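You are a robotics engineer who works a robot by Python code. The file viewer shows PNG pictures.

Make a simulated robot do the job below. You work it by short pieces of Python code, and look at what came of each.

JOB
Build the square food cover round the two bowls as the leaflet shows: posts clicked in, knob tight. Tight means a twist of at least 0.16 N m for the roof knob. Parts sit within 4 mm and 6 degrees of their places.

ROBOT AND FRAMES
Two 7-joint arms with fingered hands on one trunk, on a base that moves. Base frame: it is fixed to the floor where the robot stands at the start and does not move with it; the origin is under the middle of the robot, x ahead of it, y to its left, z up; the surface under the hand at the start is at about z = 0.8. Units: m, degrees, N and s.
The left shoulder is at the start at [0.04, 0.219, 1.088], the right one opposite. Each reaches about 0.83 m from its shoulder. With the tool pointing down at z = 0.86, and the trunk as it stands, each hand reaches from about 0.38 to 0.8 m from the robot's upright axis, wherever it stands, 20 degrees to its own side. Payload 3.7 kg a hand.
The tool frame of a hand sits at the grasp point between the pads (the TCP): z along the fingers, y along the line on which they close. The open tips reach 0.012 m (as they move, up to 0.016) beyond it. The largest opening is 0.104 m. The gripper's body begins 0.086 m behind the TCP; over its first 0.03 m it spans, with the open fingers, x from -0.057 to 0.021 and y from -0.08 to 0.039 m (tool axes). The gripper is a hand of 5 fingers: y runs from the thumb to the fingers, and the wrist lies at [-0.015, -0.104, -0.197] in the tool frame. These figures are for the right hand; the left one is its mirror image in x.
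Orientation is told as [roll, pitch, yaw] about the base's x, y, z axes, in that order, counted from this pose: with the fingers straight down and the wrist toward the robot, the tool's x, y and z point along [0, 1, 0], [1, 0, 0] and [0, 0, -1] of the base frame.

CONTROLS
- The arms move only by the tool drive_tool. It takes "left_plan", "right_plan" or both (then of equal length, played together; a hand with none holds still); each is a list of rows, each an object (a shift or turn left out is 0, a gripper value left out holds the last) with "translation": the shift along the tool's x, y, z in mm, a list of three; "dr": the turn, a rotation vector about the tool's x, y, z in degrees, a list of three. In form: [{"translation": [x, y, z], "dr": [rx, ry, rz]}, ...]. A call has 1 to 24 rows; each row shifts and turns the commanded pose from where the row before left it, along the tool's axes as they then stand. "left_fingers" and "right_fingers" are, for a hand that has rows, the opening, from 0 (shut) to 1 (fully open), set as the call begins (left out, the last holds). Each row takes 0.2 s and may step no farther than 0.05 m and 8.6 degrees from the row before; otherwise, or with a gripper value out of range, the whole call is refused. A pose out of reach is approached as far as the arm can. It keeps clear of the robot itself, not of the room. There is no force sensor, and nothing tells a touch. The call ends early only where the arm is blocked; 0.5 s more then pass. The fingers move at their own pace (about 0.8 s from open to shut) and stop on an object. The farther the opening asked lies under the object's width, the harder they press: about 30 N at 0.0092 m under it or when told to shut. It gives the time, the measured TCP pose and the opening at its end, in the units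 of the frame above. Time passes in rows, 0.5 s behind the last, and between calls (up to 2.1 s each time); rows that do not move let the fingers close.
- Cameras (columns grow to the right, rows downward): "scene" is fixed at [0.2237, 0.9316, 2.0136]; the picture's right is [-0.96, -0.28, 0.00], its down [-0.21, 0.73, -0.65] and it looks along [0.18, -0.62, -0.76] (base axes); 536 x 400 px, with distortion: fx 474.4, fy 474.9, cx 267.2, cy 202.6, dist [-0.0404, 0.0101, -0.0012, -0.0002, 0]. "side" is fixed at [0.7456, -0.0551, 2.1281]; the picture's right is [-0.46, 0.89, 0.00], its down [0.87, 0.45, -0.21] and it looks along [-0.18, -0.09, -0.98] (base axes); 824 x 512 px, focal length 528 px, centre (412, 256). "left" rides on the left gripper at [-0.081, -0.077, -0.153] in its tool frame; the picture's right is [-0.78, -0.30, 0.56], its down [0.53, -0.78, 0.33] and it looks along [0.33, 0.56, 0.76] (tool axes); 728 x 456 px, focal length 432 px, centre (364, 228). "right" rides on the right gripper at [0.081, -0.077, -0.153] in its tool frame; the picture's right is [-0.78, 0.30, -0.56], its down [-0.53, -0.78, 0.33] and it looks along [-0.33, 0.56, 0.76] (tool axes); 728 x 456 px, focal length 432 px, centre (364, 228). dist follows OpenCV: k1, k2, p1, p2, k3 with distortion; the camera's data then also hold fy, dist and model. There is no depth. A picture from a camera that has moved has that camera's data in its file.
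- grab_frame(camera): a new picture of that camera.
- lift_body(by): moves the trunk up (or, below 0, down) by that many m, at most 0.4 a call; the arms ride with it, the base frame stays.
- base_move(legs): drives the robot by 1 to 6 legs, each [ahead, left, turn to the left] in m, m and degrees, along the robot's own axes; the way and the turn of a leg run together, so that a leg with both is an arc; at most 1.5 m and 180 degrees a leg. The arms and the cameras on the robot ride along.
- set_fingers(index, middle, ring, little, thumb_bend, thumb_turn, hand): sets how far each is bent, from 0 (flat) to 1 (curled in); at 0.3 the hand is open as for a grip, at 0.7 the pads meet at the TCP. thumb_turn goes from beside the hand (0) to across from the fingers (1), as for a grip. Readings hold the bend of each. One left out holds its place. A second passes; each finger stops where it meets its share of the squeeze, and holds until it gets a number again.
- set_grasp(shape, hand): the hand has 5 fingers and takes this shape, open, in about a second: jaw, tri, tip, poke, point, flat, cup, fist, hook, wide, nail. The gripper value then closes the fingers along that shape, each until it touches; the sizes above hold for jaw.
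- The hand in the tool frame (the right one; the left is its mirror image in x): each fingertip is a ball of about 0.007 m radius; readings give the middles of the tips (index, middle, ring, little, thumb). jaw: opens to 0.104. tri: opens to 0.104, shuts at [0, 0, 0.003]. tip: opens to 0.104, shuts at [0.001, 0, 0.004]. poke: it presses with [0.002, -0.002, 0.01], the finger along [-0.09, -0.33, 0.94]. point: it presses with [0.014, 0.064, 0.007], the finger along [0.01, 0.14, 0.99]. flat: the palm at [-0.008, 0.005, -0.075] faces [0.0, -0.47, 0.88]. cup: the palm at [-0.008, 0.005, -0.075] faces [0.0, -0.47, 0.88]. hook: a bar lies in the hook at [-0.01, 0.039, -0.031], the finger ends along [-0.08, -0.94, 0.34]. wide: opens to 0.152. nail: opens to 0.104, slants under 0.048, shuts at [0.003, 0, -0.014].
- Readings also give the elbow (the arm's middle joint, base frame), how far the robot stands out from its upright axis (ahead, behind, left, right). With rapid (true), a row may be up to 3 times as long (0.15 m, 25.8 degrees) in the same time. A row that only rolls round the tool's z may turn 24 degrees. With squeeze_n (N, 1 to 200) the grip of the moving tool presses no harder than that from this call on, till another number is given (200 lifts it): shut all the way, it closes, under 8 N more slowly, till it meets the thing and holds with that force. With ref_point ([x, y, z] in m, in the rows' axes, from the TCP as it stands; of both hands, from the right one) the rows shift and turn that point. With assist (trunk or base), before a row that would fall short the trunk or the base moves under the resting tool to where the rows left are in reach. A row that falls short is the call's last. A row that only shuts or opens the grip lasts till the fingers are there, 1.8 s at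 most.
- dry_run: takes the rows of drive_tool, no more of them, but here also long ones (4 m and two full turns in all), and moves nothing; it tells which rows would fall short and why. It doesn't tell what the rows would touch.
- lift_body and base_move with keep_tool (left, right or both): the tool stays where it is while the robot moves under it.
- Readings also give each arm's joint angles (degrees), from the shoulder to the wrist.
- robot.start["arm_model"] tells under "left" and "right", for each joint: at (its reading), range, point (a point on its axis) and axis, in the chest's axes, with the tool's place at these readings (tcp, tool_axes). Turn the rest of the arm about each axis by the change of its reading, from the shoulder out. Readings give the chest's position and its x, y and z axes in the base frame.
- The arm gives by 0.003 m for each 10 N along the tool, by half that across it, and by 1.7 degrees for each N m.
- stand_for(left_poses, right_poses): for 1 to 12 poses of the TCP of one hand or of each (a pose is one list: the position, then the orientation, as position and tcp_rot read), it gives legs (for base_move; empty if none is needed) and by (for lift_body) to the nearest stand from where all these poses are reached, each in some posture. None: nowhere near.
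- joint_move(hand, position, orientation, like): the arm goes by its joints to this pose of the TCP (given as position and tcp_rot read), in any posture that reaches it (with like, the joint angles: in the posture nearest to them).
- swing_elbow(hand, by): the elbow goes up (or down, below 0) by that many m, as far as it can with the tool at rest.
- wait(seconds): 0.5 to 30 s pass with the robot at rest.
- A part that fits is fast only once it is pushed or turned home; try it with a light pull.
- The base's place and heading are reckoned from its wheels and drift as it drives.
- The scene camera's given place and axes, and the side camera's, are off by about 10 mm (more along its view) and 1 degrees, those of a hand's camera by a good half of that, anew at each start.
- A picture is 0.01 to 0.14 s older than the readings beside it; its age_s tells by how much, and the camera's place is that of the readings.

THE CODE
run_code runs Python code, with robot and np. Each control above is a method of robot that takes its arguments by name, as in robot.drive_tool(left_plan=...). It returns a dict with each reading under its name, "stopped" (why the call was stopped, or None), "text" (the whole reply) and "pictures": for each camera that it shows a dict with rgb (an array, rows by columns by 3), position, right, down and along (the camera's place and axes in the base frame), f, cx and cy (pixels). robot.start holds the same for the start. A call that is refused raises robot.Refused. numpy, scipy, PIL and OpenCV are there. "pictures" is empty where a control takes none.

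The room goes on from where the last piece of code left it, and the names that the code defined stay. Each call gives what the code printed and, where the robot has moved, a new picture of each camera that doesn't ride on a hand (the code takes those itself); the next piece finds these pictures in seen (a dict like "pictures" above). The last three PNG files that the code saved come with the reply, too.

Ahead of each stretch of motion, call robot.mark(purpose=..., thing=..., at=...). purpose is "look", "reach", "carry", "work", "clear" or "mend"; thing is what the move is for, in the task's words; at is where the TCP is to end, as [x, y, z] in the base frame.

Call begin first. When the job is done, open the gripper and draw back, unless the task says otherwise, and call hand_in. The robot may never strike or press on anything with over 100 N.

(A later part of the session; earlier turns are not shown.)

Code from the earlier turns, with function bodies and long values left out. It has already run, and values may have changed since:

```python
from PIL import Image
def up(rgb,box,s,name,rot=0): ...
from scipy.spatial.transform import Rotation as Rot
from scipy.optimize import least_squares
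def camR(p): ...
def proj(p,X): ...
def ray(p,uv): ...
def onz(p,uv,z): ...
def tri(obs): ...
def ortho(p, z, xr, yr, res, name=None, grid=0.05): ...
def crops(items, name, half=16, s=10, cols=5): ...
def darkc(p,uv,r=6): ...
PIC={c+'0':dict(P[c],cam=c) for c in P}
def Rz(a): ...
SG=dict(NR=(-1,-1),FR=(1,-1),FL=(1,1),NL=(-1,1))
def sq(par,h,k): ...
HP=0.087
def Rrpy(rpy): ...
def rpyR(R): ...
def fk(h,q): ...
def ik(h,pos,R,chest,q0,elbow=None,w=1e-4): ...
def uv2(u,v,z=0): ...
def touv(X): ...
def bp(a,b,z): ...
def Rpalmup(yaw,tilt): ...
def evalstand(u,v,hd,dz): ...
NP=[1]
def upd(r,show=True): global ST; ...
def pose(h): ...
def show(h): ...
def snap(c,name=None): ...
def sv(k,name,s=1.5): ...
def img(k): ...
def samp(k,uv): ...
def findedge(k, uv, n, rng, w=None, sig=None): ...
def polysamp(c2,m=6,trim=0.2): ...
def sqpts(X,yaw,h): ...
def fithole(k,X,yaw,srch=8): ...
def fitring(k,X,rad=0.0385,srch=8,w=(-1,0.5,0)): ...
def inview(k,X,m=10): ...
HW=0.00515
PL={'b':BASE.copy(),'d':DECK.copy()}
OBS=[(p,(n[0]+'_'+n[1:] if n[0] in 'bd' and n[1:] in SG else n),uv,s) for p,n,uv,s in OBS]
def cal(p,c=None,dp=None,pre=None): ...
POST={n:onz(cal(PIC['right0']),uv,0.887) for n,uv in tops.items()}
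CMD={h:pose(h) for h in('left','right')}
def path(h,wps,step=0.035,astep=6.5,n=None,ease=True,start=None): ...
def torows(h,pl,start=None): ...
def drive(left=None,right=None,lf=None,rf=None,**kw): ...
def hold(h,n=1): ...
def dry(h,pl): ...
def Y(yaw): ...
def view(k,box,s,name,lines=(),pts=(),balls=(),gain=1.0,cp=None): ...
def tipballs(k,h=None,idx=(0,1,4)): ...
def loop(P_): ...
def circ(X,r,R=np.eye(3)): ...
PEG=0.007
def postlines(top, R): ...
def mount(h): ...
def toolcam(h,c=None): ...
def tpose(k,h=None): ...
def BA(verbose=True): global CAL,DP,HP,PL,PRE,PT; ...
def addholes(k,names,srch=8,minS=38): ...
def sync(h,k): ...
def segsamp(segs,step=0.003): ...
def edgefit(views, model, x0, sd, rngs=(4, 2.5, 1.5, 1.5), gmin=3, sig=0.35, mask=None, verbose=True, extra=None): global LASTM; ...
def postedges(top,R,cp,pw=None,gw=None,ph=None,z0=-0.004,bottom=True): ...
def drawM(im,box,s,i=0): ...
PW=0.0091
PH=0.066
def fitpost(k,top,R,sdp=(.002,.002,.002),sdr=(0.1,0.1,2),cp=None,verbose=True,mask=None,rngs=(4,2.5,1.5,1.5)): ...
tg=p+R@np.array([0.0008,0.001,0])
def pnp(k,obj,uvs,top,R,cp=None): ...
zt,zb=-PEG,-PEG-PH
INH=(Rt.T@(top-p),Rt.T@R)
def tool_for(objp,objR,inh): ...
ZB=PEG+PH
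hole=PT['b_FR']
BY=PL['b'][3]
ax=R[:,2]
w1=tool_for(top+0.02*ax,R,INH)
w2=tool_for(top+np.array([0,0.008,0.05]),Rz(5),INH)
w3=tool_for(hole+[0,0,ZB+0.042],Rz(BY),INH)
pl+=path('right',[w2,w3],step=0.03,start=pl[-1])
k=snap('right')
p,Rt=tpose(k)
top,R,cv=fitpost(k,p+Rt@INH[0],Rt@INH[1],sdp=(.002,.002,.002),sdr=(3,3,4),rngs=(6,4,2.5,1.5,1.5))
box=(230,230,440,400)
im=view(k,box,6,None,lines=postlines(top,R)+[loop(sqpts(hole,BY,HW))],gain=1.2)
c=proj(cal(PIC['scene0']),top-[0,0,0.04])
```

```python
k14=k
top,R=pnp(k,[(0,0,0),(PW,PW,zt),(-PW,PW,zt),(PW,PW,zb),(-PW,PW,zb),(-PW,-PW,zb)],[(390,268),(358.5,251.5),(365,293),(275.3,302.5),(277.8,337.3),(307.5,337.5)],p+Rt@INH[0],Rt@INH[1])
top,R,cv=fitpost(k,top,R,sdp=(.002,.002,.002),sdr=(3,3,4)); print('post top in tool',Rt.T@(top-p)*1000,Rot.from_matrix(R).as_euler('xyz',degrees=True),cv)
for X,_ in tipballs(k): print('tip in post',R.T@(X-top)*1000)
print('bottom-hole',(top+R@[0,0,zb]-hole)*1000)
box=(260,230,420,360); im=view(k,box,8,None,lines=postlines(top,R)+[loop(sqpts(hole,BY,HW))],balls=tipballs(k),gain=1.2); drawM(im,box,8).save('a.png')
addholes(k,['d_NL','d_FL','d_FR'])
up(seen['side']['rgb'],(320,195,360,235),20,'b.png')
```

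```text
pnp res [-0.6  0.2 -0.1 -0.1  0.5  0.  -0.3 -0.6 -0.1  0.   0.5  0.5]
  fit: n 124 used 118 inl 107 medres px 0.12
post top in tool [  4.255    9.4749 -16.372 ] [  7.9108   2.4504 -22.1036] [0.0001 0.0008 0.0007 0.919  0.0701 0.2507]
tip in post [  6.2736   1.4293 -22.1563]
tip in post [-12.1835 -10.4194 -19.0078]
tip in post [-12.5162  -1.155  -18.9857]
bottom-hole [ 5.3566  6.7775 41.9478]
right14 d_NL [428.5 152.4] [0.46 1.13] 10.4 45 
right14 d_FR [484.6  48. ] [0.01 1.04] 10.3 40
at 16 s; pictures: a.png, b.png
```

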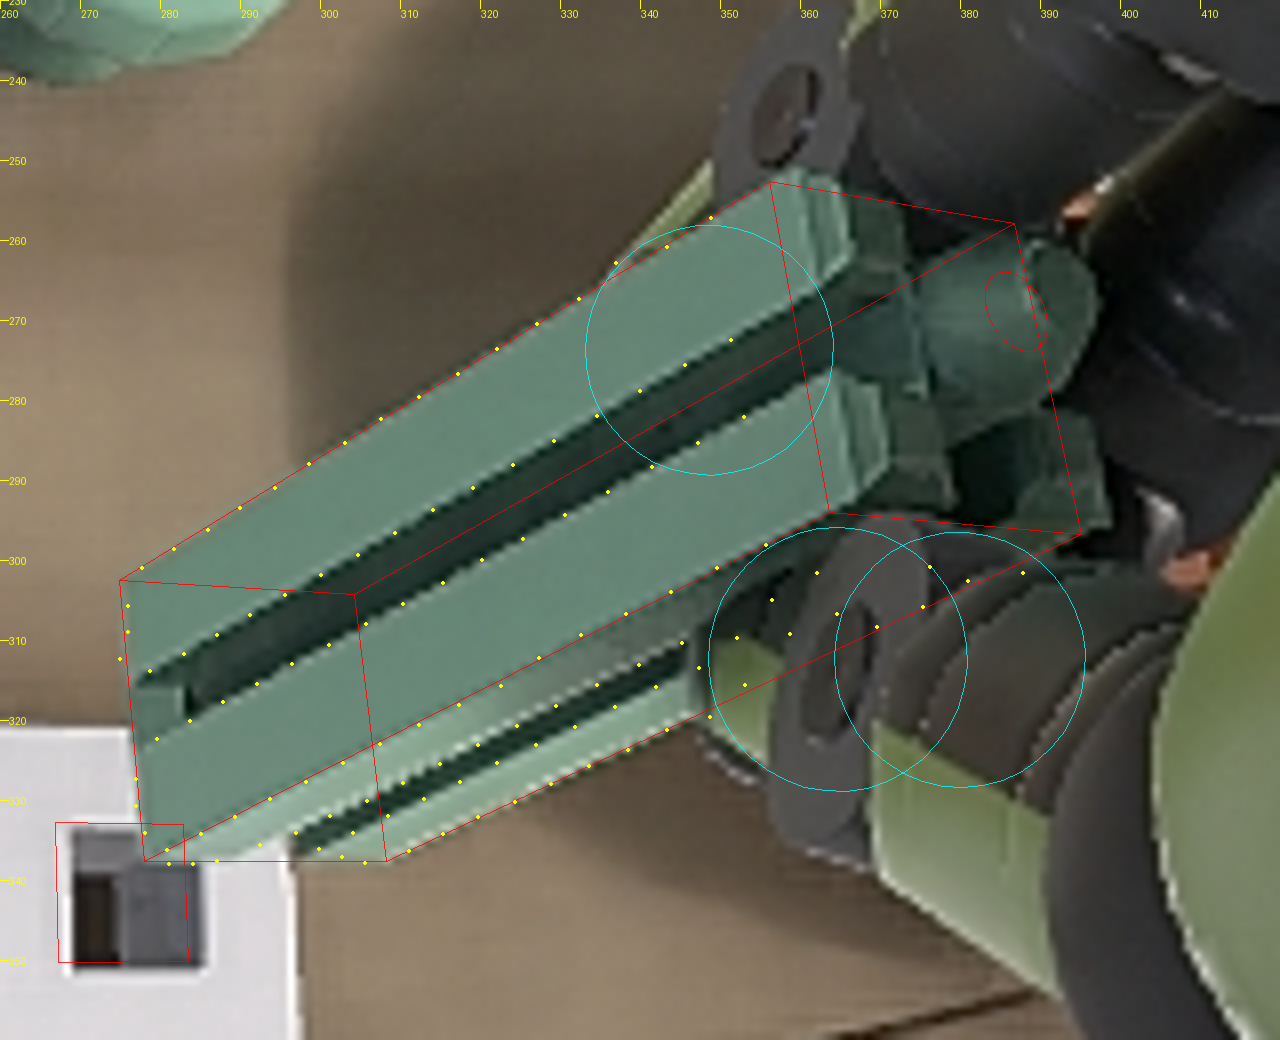

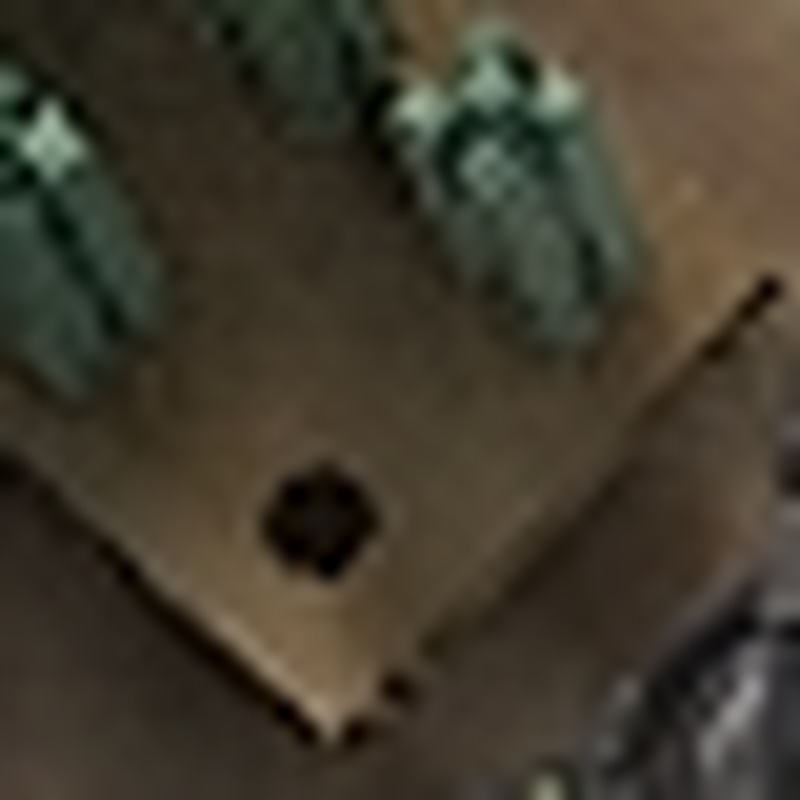

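```python
OBS.append((k14,'b_FR',(277.1,342.3),0.3))
OBS.append((k14,'lfR',(116.2,153.5),1.0))
addholes('right12',['b_FR','d_NL','d_FR'])
BA()
PS=0.1005
def plateedges(pl,ps=None,holes=('NR','FR','FL','NL'),ring=True,sides=(0,1,2,3)):
    ps=ps or PS; A=[];D=[]
    for i in sides:
        M=Rz(90*i)
        for t in np.linspace(-0.088,0.088,36): A.append(M@[ps,t,0]);D.append(M@[0,1,0])
    for n in holes:
        c=np.array([SG[n][0]*HP,SG[n][1]*HP,0])
        for i in range(4):
            M=Rz(90*i)
            for t in np.linspace(-0.0036,0.0036,5): A.append(c+M@[HW+0.00005,t,0]);D.append(M@[0,1,0])
    R=Rz(pl[3]); return pl[:3]+np.array(A)@R.T,np.array(D)@R.T
def lightmask(k,uv,th=0.22):
    ok=np.zeros(len(uv),bool)
    for o in [(3,0),(-3,0),(0,3),(0,-3)]:
        V=samp(k,uv+o); ok|=(V.mean(1)>95)&((V.max(1)-V.min(1))<th*V.max(1))&(V[:,2]>V[:,0]*0.93)
    return ok
for k in['right0','rightD','right10','right14','left0']:
    x,cv=edgefit([(k,cal(PIC[k]))],lambda x,k,cp:plateedges(x[:4],x[4]),np.r_[PL['b'],PS],[.001,.001,.0005,.3,.002],mask=lightmask,rngs=(3,2,1.5)); print(k,(x[:3]-PL['b'][:3])*1000,x[3:],cv)
    if k=='right14': box=(0,280,330,456); im=view(k,box,4,None); drawM(im,box,4).save('a.png')
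```

```text
right12 b_FR [216.4  62.1] [-1.12 -1.98] 10.6 45 
right12 d_NL [484.2  89.1] [-0.27 -1.14] 10.5 45 
right12 d_FR [606.4  99.2] [-0.17 -0.66] 10.1 39 
scene [-3.3 -0.2  4.5] [-0.05  0.34  0.21] sd [5.9 5.1 7.2] [0.17 0.2  0.25]
side [ 1.  -3.2  2.3] [-0.28  0.25  0.48] sd [5.6 5.9 4. ] [0.26 0.24 0.17]
left [-0.8  0.  -0.7] [-0.5   0.2  -0.09] sd [2.3 2.3 2. ] [0.26 0.26 0.21]
right [-0.7  2.4 -3.7] [-0.02  0.08 -0.06] sd [0.5 0.7 2. ] [0.11 0.07 0.12]
pre [ 0.0006  0.0007 -0.0001] HP 0.08688589059169954 0.00018083241377654145 dp rms [0.2678 0.2815 0.3409 0.5133 0.8236 0.4959]
b [  0.5909  -0.1909   0.8203 -24.7046] [0.0009 0.0012 0.0015 0.168 ]
d [  0.7851  -0.6093   0.8423 -15.0447] [0.001  0.0011 0.0016 0.157 ]
  fit: n 224 used 112 inl 112 medres px 0.04
right0 [ 0.0554 -0.0647 -0.1736] [-24.7436   0.0999] [0.0002 0.0001 0.0003 0.04   0.0001]
  fit: n 224 used 66 inl 66 medres px 0.04
rightD [-1.7357  0.9738 -0.1924] [-24.7495   0.102 ] [0.0003 0.0002 0.0005 0.0481 0.0001]
  fit: n 224 used 65 inl 65 medres px 0.04
right10 [-0.1085  0.106   0.1565] [-24.7637   0.0999] [0.0004 0.0001 0.0005 0.0378 0.0001]
  fit: n 224 used 57 inl 57 medres px 0.2
right14 [ 0.1339 -0.1331  0.0228] [-24.764    0.0998] [0.0001 0.0002 0.0005 0.0511 0.0001]
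  fit: n 224 used 98 inl 98 medres px 0.12
left0 [ 0.0618  0.0362 -0.3792] [-24.7275   0.1   ] [0.0001 0.0001 0.0002 0.0307 0.0001]
at 16 s; pictures: a.png
```

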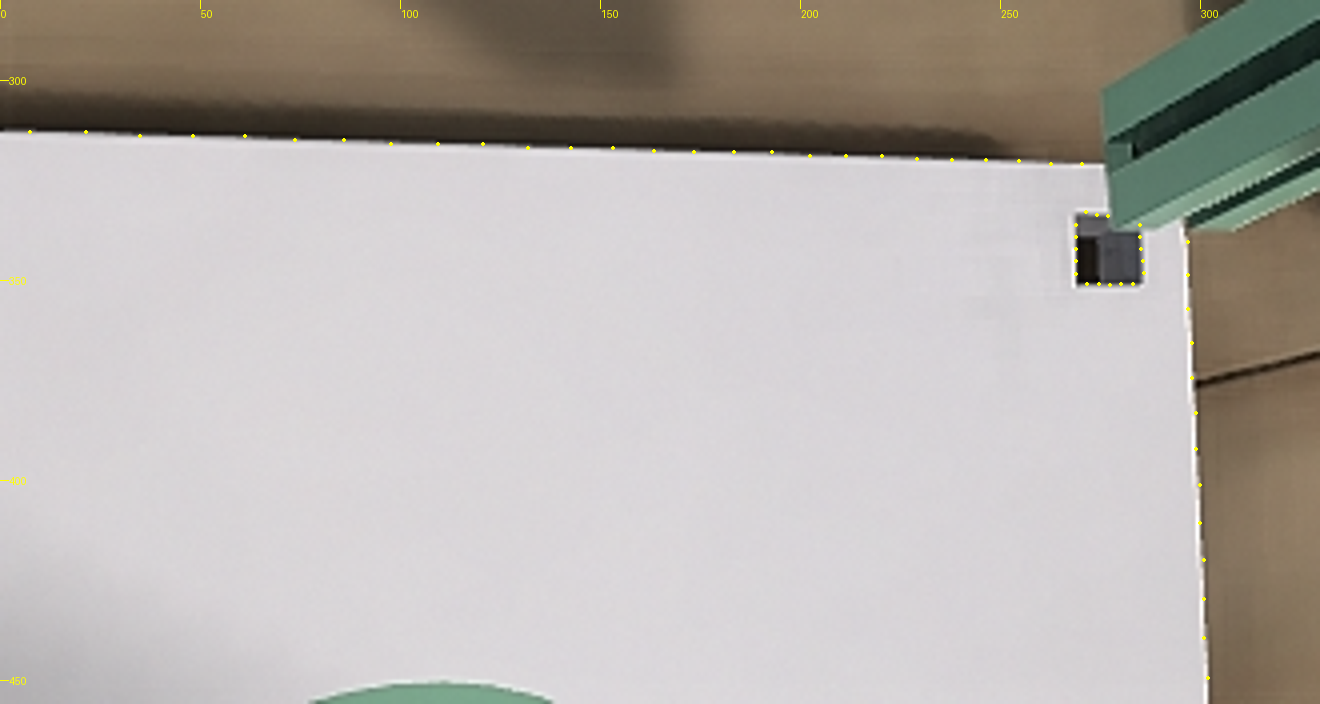

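```python
PS=0.1; PL['b'][3]=BY=-24.75
def fitplate(k,name='b',mask=lightmask,verbose=True,rngs=(4,2.5,1.5),sd=(.002,.002,.0007,.3),**kw):
    x,cv=edgefit([(k,cal(PIC[k]))],lambda x,k,cp:plateedges(x,**kw),PL[name],sd,mask=mask,rngs=rngs,verbose=verbose)
    if verbose: print('  plate',(x[:3]-PL[name][:3]).round(4)*1000,x[3].round(2))
    return x
def eul(R): return Rot.from_matrix(R).as_euler('xyz',degrees=True).round(2)
def measure_post(k,key,name='b',mask=lightmask,rngs=(5,3,2,1.5,1.5),png='a.png',holes=None):
    global INH
    p,Rt=tpose(k)
    top,R,cv=fitpost(k,p+Rt@INH[0],Rt@INH[1],sdp=(.002,.002,.002),sdr=(3,3,4),rngs=rngs)
    new=(Rt.T@(top-p),Rt.T@R); b0=INH[0]+INH[1]@[0,0,-ZB]; b1=new[0]+new[1]@[0,0,-ZB]
    print('  in-hand bottom',(b1*1000).round(1),'change',((b1-b0)*1000).round(1),'rot change',Rot.from_matrix(new[1]@INH[1].T).as_rotvec(degrees=True).round(1)); INH=new
    box=(240,230,440,390); im=view(k,box,6,None,lines=postlines(top,R),gain=1.2); drawM(im,box,6)
    pl=fitplate(k,name,mask=mask) if holes is None else fitplate(k,name,mask=mask,holes=holes); hole=sq(pl,HP,key); drawM(im,box,6)
    if png: im.save(png)
    print('  bottom-hole mm',((top+R@[0,0,-ZB]-hole)*1000).round(2),'tilt/yaw',eul(Rz(-pl[3])@R))
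    CMD['right']=(p,Rt); return hole,pl[3]
p,Rt=tpose(k14); INH=(Rt.T@(top-p),Rt.T@R)
hole,yw=measure_post(k14,'FR',png=None)
drive(right=path('right',[tool_for(hole+[0,0,ZB+0.02],Rz(yw),INH)],step=0.01,astep=3)); show('right')
k=snap('right'); hole,yw=measure_post(k,'FR')
```

```text
fit: n 124 used 118 inl 108 medres px 0.12
  in-hand bottom [ 9.2 -3.8 54.5] change [ 0.8 -0.9 -1.5] rot change [-0.3 -0.1  0.1]
  fit: n 224 used 57 inl 54 medres px 0.19
  plate [ 0.  -0.4 -0.9] -24.73
  bottom-hole mm [ 6.33  7.61 41.97] tilt/yaw [7.68 2.28 2.51]
right 4 rows; meas-cmd mm [ 0.8  1.3 -1.2] deg [ 0.18 -0.11 -0.12] gap 0.0003 elbow [ 0.372 -0.254  0.987]
right t 17.1 pos [ 0.6262 -0.3046  0.8931] uv [ 0.6825 -0.1381  0.8931] rpy [-3.2, -9.6, -52.3] gap 0.0003 
   q [42.1, 39.2, -43.6, 107.8, 9.7, -103.0, 71.3] elbow uv [ 0.3724 -0.2539  0.9871] chest z 1.1655
   bend [0.65, 0.72, 1.0, 1.0, 0.71, 1.0] tips [[11.0, 10.0, 6.3], [-8.1, -0.9, 2.0], [-25.9, -3.9, -66.6], [-36.7, -5.8, -70.0], [-0.8, -2.8, 0.7]]
  fit: n 124 used 119 inl 109 medres px 0.12
  in-hand bottom [ 9.5 -4.9 54.4] change [ 0.3 -1.1 -0.1] rot change [ 0.5  0.2 -1.8]
  fit: n 224 used 49 inl 49 medres px 0.14
  plate [ 1.3 -0.5 -0.4] -24.65
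  bottom-hole mm [-0.74  1.13 18.81] tilt/yaw [0.35 0.62 1.58]
at 17 s; pictures: scene, side, a.png
```

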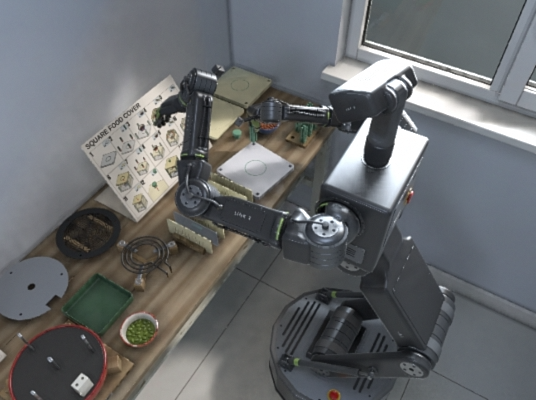

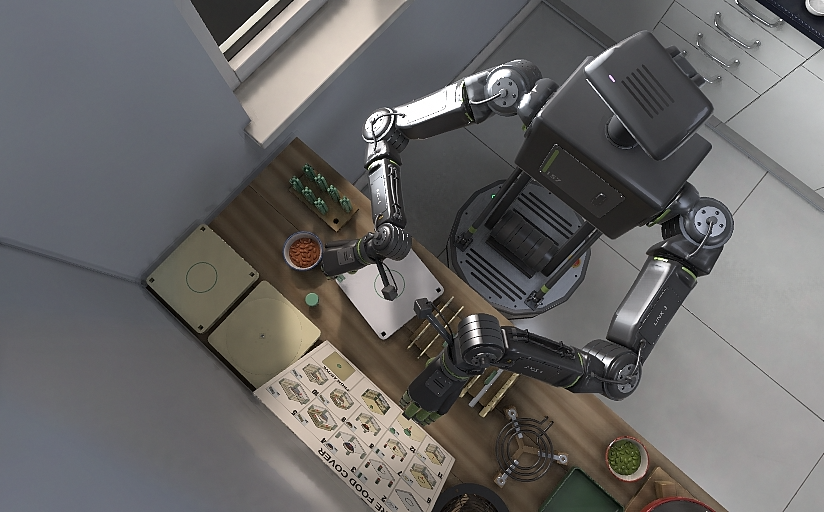

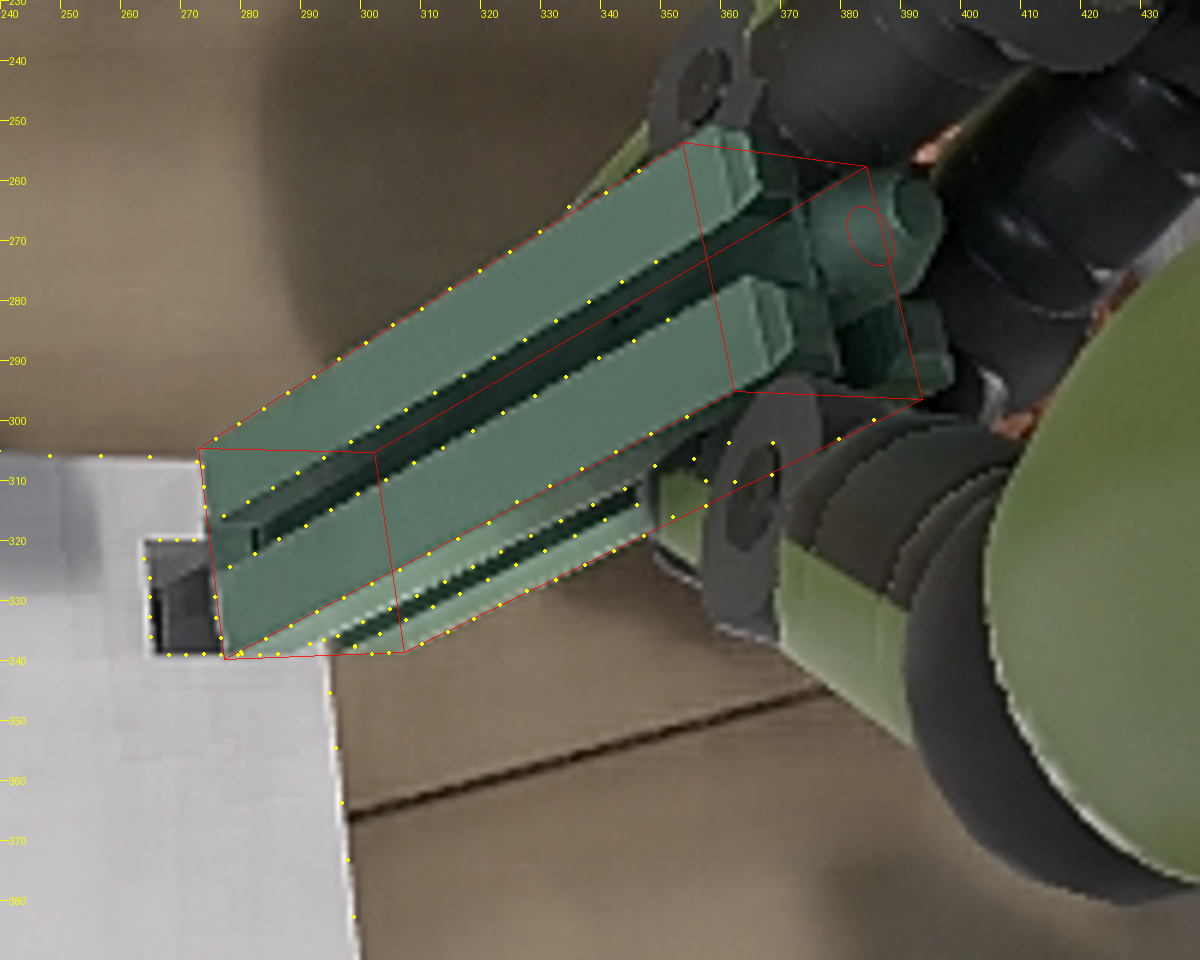

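```python
pl=path('right',[tool_for(hole+[0,0,ZB+0.013],Rz(yw),INH),tool_for(hole+[0,0,ZB+0.004],Rz(yw),INH)],n=5,step=0.004)
drive(right=pl); c0=CMD['right']
k=snap('right'); print('lag',tpose(k)[0]-c0[0]); hole,yw=measure_post(k,'FR',holes=('NR','FL','NL')); show('right')
```

```text
right 5 rows; meas-cmd mm [-0.1  0.2  1. ] deg [-0.09 -0.24  0.09] gap 0.0003 elbow [ 0.37  -0.253  0.982]
lag [0.0005 0.0012 0.0009]
  fit: n 124 used 117 inl 107 medres px 0.14
  in-hand bottom [ 9.6 -4.5 53.9] change [ 0.   0.5 -0.5] rot change [-0.3 -0.5  1.2]
  fit: n 204 used 23 inl 22 medres px 0.17
  plate [ 0.1 -0.3  0. ] -24.75
  bottom-hole mm [2.41 0.88 5.08] tilt/yaw [-0.25 -0.45 -0.9 ]
right t 18.2 pos [ 0.6266 -0.3062  0.8798] uv [ 0.6833 -0.1396  0.8798] rpy [-3.1, -10.5, -53.8] gap 0.0003 
   q [40.7, 38.6, -44.4, 106.6, 7.2, -101.8, 73.2] elbow uv [ 0.3704 -0.2527  0.9824] chest z 1.1656
   bend [0.65, 0.72, 1.0, 1.0, 0.71, 1.0] tips [[11.0, 10.0, 6.3], [-8.9, -0.1, 1.7], [-25.9, -3.9, -66.6], [-36.7, -5.8, -70.0], [-0.8, -2.8, 0.7]]
at 18 s; pictures: scene, side, a.png
```

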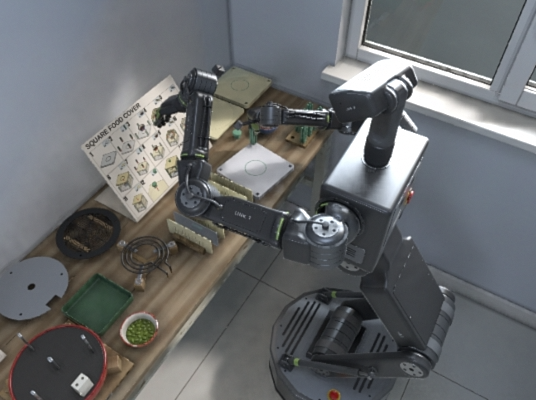

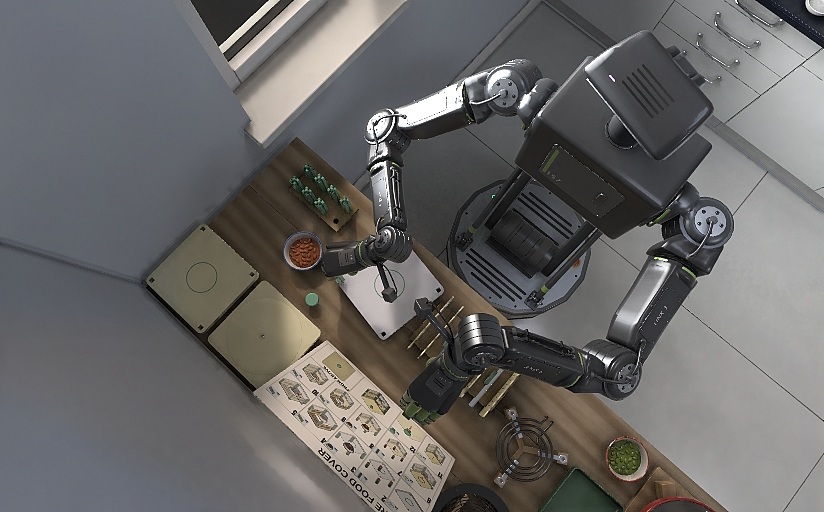

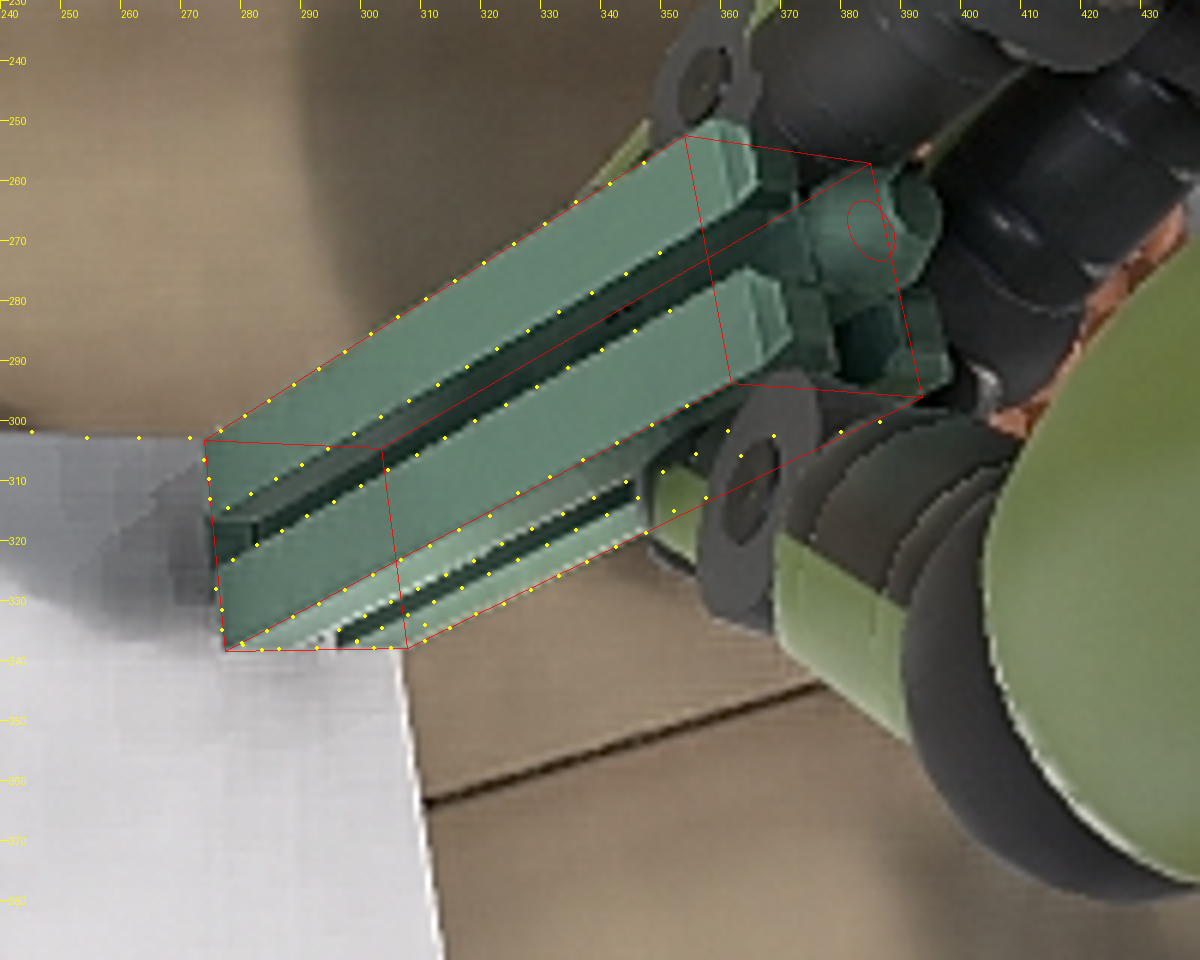

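```python
robot.mark(purpose='work',thing='post',at=list(tool_for(hole+[0,0,ZB],Rz(yw),INH)[0]))
R1=CMD['right'][1]
def tool_keep(objbottom,Rt): return objbottom-Rt@(INH[0]+INH[1]@[0,0,-ZB]),Rt
pl=[tool_keep(hole+[0,0,z],R1) for z in (0.0045,0.003,0.001,-0.001)]
drive(right=pl); c0=CMD['right']
k=snap('right'); print('lag',tpose(k)[0]-c0[0]); hole,yw=measure_post(k,'FR',holes=('NR','FL','NL')); show('right')
```

```text
right 4 rows; meas-cmd mm [0.8 0.3 0.3] deg [-0.03  0.13 -0.19] gap 0.0003 elbow [ 0.363 -0.252  0.977]
lag [ 0.0001 -0.0001 -0.0003]
  fit: n 124 used 117 inl 109 medres px 0.12
  in-hand bottom [ 9.6 -4.3 53.9] change [0.  0.2 0. ] rot change [0.5 0.1 0.1]
  fit: n 204 used 34 inl 32 medres px 0.18
  plate [ 0.3  0.8 -0.1] -24.88
  bottom-hole mm [ 0.12 -1.24 -1.19] tilt/yaw [ 0.02  0.05 -1.05]
right t 19.3 pos [ 0.6256 -0.3058  0.8739] uv [ 0.6822 -0.1394  0.8739] rpy [-3.1, -10.4, -53.8] gap 0.0003 
   q [39.8, 38.7, -44.6, 106.5, 6.7, -101.2, 73.7] elbow uv [ 0.3628 -0.2521  0.977 ] chest z 1.1656
   bend [0.64, 0.72, 1.0, 1.0, 0.71, 1.0] tips [[10.7, 9.7, 5.9], [-8.9, -0.1, 1.7], [-25.9, -3.9, -66.6], [-36.7, -5.8, -70.0], [-0.8, -2.8, 0.7]]
at 19 s; pictures: scene, side, a.png
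```

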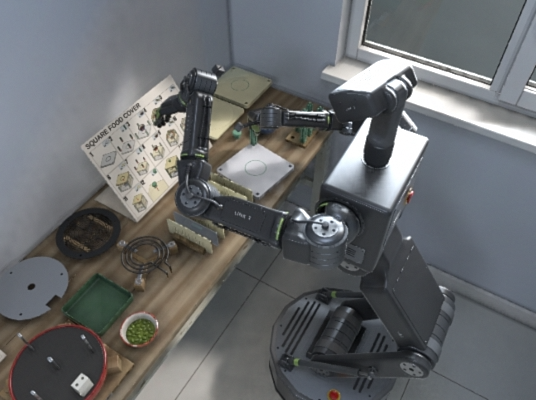

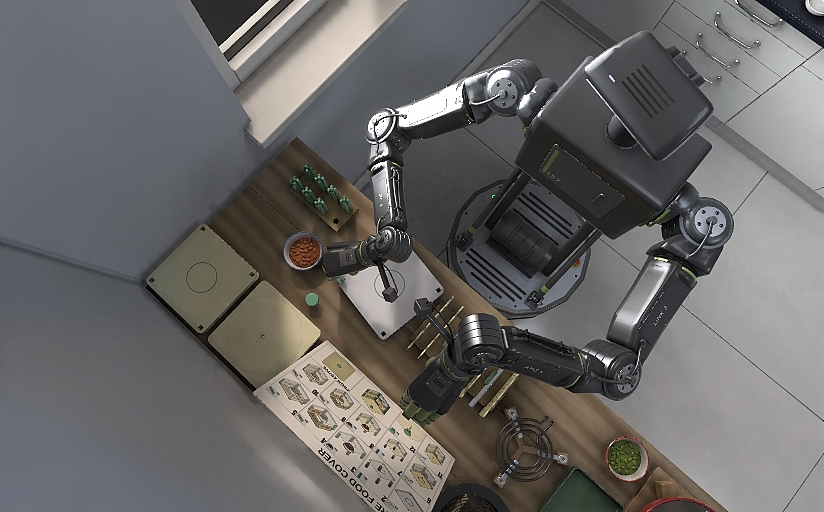

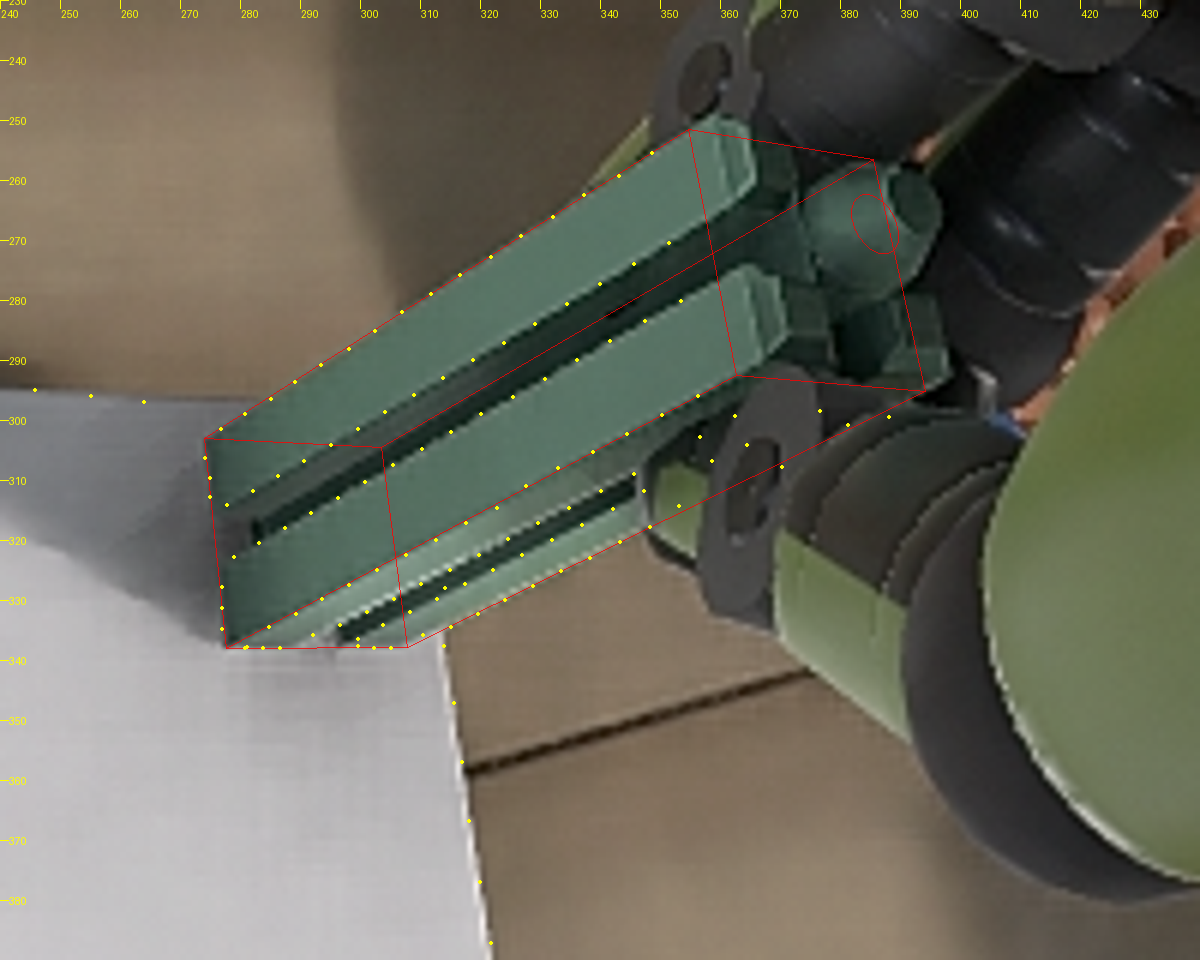

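```python
p0,R1=CMD['right']
drive(right=[(p0-[0,0,z],R1) for z in (0.002,0.004,0.0055,0.007)]); c0=CMD['right']
k=snap('right'); print('lag',tpose(k)[0]-c0[0],'moved',tpose(k)[0]-p0); hole,yw=measure_post(k,'FR',holes=('NR','FL','NL')); show('right'); CMD['right']=c0
```

```text
right 4 rows; meas-cmd mm [-1.6  0.5  5.9] deg [-0.19 -0.68  0.05] gap 0.0003 elbow [ 0.363 -0.254  0.977]
lag [-0.0006 -0.      0.0059] moved [-0.0006 -0.     -0.0011]
  fit: n 124 used 117 inl 109 medres px 0.15
  in-hand bottom [ 9.3 -4.3 53.6] change [-0.3 -0.  -0.4] rot change [ 0.7 -0.2 -0.3]
  fit: n 204 used 35 inl 33 medres px 0.21
  plate [-0.3  1.  -0.1] -24.84
  bottom-hole mm [ 0.25 -1.78 -1.77] tilt/yaw [ 0.16  0.12 -0.82]
right t 20.4 pos [ 0.6233 -0.3057  0.8723] uv [ 0.68   -0.1399  0.8723] rpy [-2.7, -10.9, -53.8] gap 0.0003 
   q [39.4, 38.7, -44.5, 106.5, 6.2, -100.5, 74.0] elbow uv [ 0.3627 -0.2537  0.9768] chest z 1.165
   bend [0.64, 0.72, 1.0, 1.0, 0.71, 1.0] tips [[10.9, 10.8, 6.6], [-8.9, -0.1, 1.7], [-25.9, -3.9, -66.6], [-36.7, -5.8, -70.0], [0.0, -3.0, 1.0]]
at 20 s; pictures: scene, side, a.png
```

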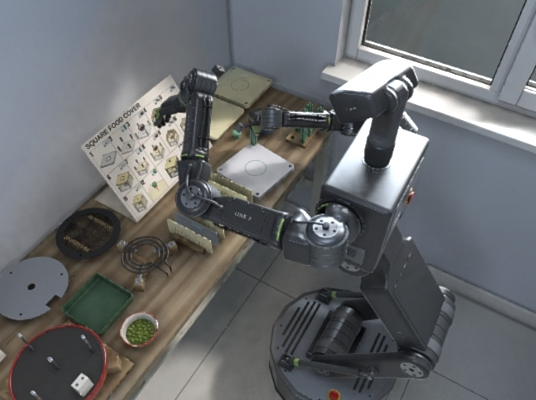

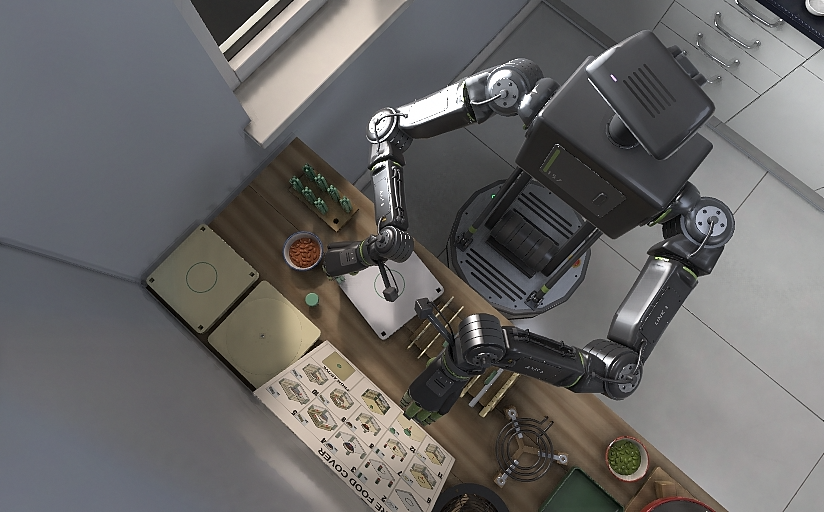

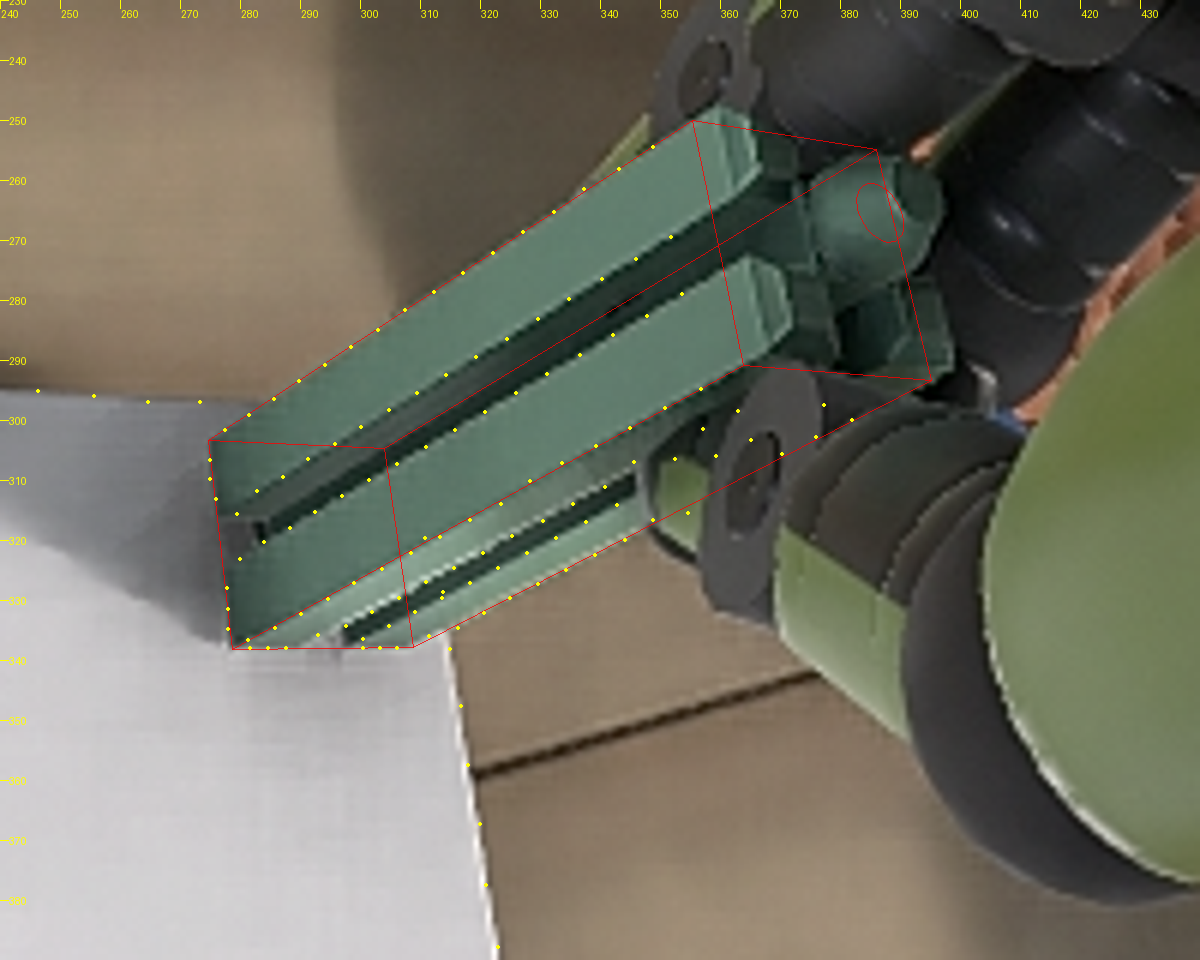

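```python
kp=k; p1,R1=c0
drive(right=[(p1+[0,0,z],R1) for z in (0.004,0.007,0.0095)]); c1=CMD['right']
k=snap('right'); print('lag',tpose(k)[0]-c1[0],'moved',tpose(k)[0]-tpose(kp)[0]); hole,yw=measure_post(k,'FR',holes=('NR','FL','NL')); show('right'); CMD['right']=c1
for kk in(kp,k): print([ (fithole(kk,PT[n],PL['d'][3],6)[0]).round(2) for n in ['d_NL','d_FR']])
a=view(kp,(230,270,350,370),6,None);b=view(k,(230,270,350,370),6,None); o=Image.new('RGB',(1450,600)); o.paste(a,(0,0)); o.paste(b,(730,0)); o.save('b.png')
```

```text
right 3 rows; meas-cmd mm [-0.7 -0.8 -3.2] deg [0.   0.07 0.16] gap 0.0003 elbow [ 0.364 -0.256  0.979]
lag [-0.0005  0.0006 -0.0029] moved [0.0001 0.0006 0.0007]
  fit: n 124 used 117 inl 110 medres px 0.14
  in-hand bottom [ 9.8 -4.  53.8] change [0.5 0.4 0.3] rot change [-0.4  0.5  0.2]
  fit: n 204 used 33 inl 32 medres px 0.2
  plate [ 0.   1.3 -0.1] -24.84
  bottom-hole mm [ 0.16 -1.38 -1.37] tilt/yaw [ 0.36  0.16 -0.86]
right t 21.2 pos [ 0.6242 -0.307   0.8727] uv [ 0.6812 -0.1409  0.8727] rpy [-3.2, -10.3, -53.6] gap 0.0003 
   q [40.4, 39.1, -45.5, 106.6, 7.4, -101.2, 74.3] elbow uv [ 0.3638 -0.2564  0.9786] chest z 1.1657
   bend [0.64, 0.72, 1.0, 1.0, 0.71, 1.0] tips [[10.9, 10.8, 6.6], [-8.9, -0.1, 1.7], [-25.9, -3.9, -66.6], [-36.7, -5.8, -70.0], [0.0, -3.0, 1.0]]
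[array([418.35, 126.16]), array([450.54,  35.08])]
[array([419.26, 125.03]), array([452.41,  33.2 ])]
at 21 s; pictures: scene, side, a.png, b.png
```

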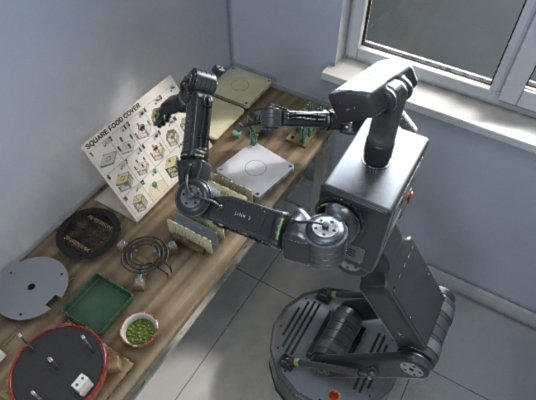

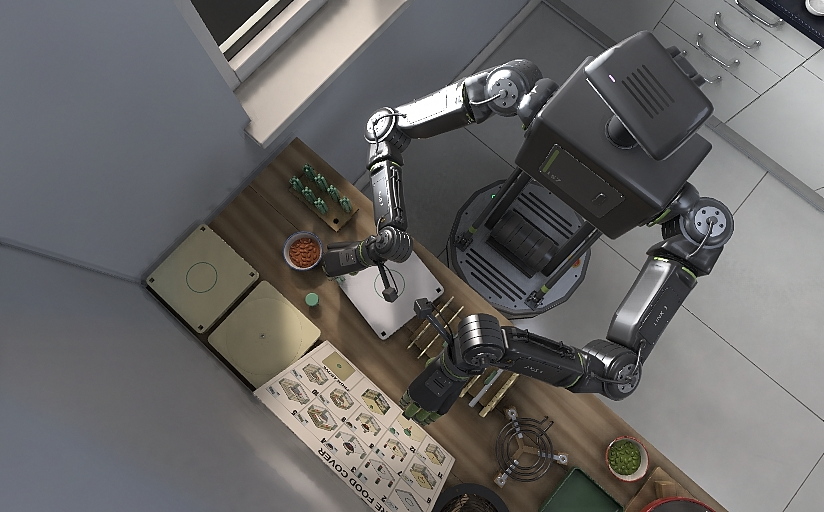

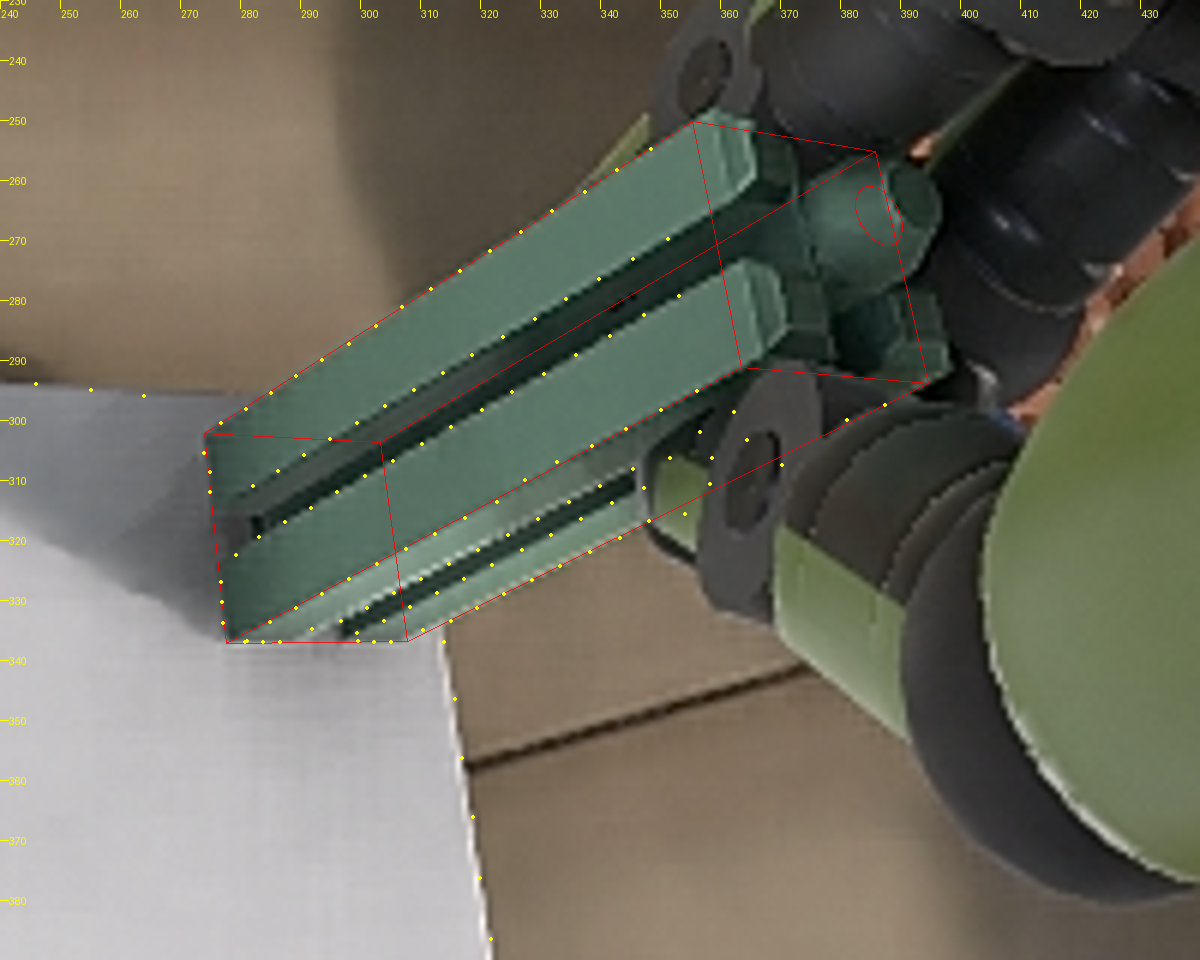

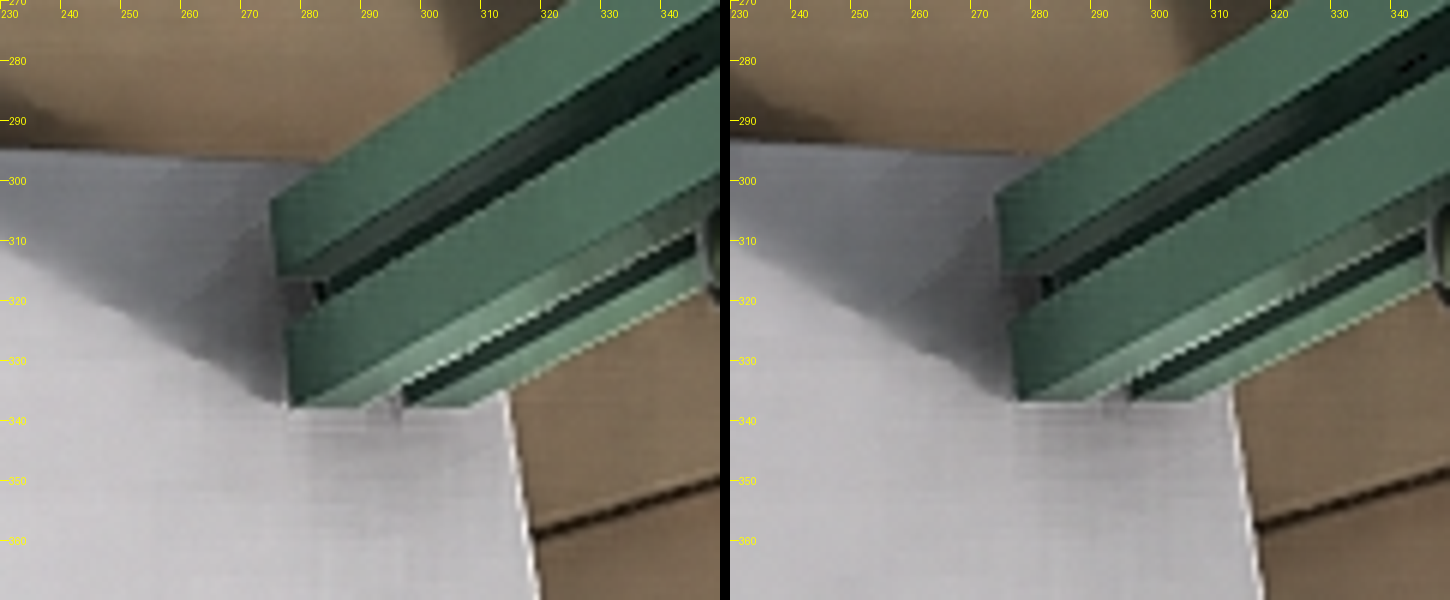

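```python
kq=k; p1,R1=c1
drive(right=[(p1+[0,0,z],R1) for z in (0.0015,0.0025)]); c1=CMD['right']
k=snap('right'); print('lag',tpose(k)[0]-c1[0],'moved',tpose(k)[0]-tpose(kq)[0]); hole,yw=measure_post(k,'FR',holes=('NR','FL','NL'),png=None); show('right'); CMD['right']=c1
for kk in(kq,k): print([ (fithole(kk,PT[n],PL['d'][3],6)[0]).round(2) for n in ['d_NL','d_FR']])
a=view(kq,(230,270,390,380),4.5,None);b=view(k,(230,270,390,380),4.5,None); o=Image.new('RGB',(1450,500)); o.paste(a,(0,0)); o.paste(b,(730,0)); o.save('b.png')
```

```text
right 2 rows; meas-cmd mm [-1.6  0.4 -2.8] deg [0.   0.07 0.16] gap 0.0003 elbow [ 0.366 -0.254  0.983]
lag [-0.0016  0.0002 -0.0031] moved [-0.0011 -0.0004  0.0023]
  fit: n 124 used 118 inl 109 medres px 0.14
  in-hand bottom [ 9.5 -3.7 54.2] change [-0.3  0.3  0.4] rot change [-1.1 -0.7  0.6]
  fit: n 204 used 35 inl 34 medres px 0.22
  plate [-0.7 -0.7  0.1] -25.1
  bottom-hole mm [ 0.14 -0.09  0.43] tilt/yaw [-0.82 -0.37 -1.22]
right t 22.0 pos [ 0.6233 -0.3058  0.8756] uv [ 0.68   -0.14    0.8756] rpy [-3.2, -10.3, -53.6] gap 0.0003 
   q [40.6, 39.3, -45.3, 106.9, 7.7, -101.6, 74.0] elbow uv [ 0.3659 -0.254   0.9826] chest z 1.1658
   bend [0.64, 0.72, 1.0, 1.0, 0.71, 1.0] tips [[10.9, 10.8, 6.6], [-8.9, -0.1, 1.7], [-25.9, -3.9, -66.6], [-36.7, -5.8, -70.0], [0.0, -3.0, 1.0]]
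[array([419.26, 125.03]), array([452.41,  33.2 ])]
[array([417.04, 125.5 ]), array([451.5 ,  33.71])]
at 22 s; pictures: scene, side, b.png
```

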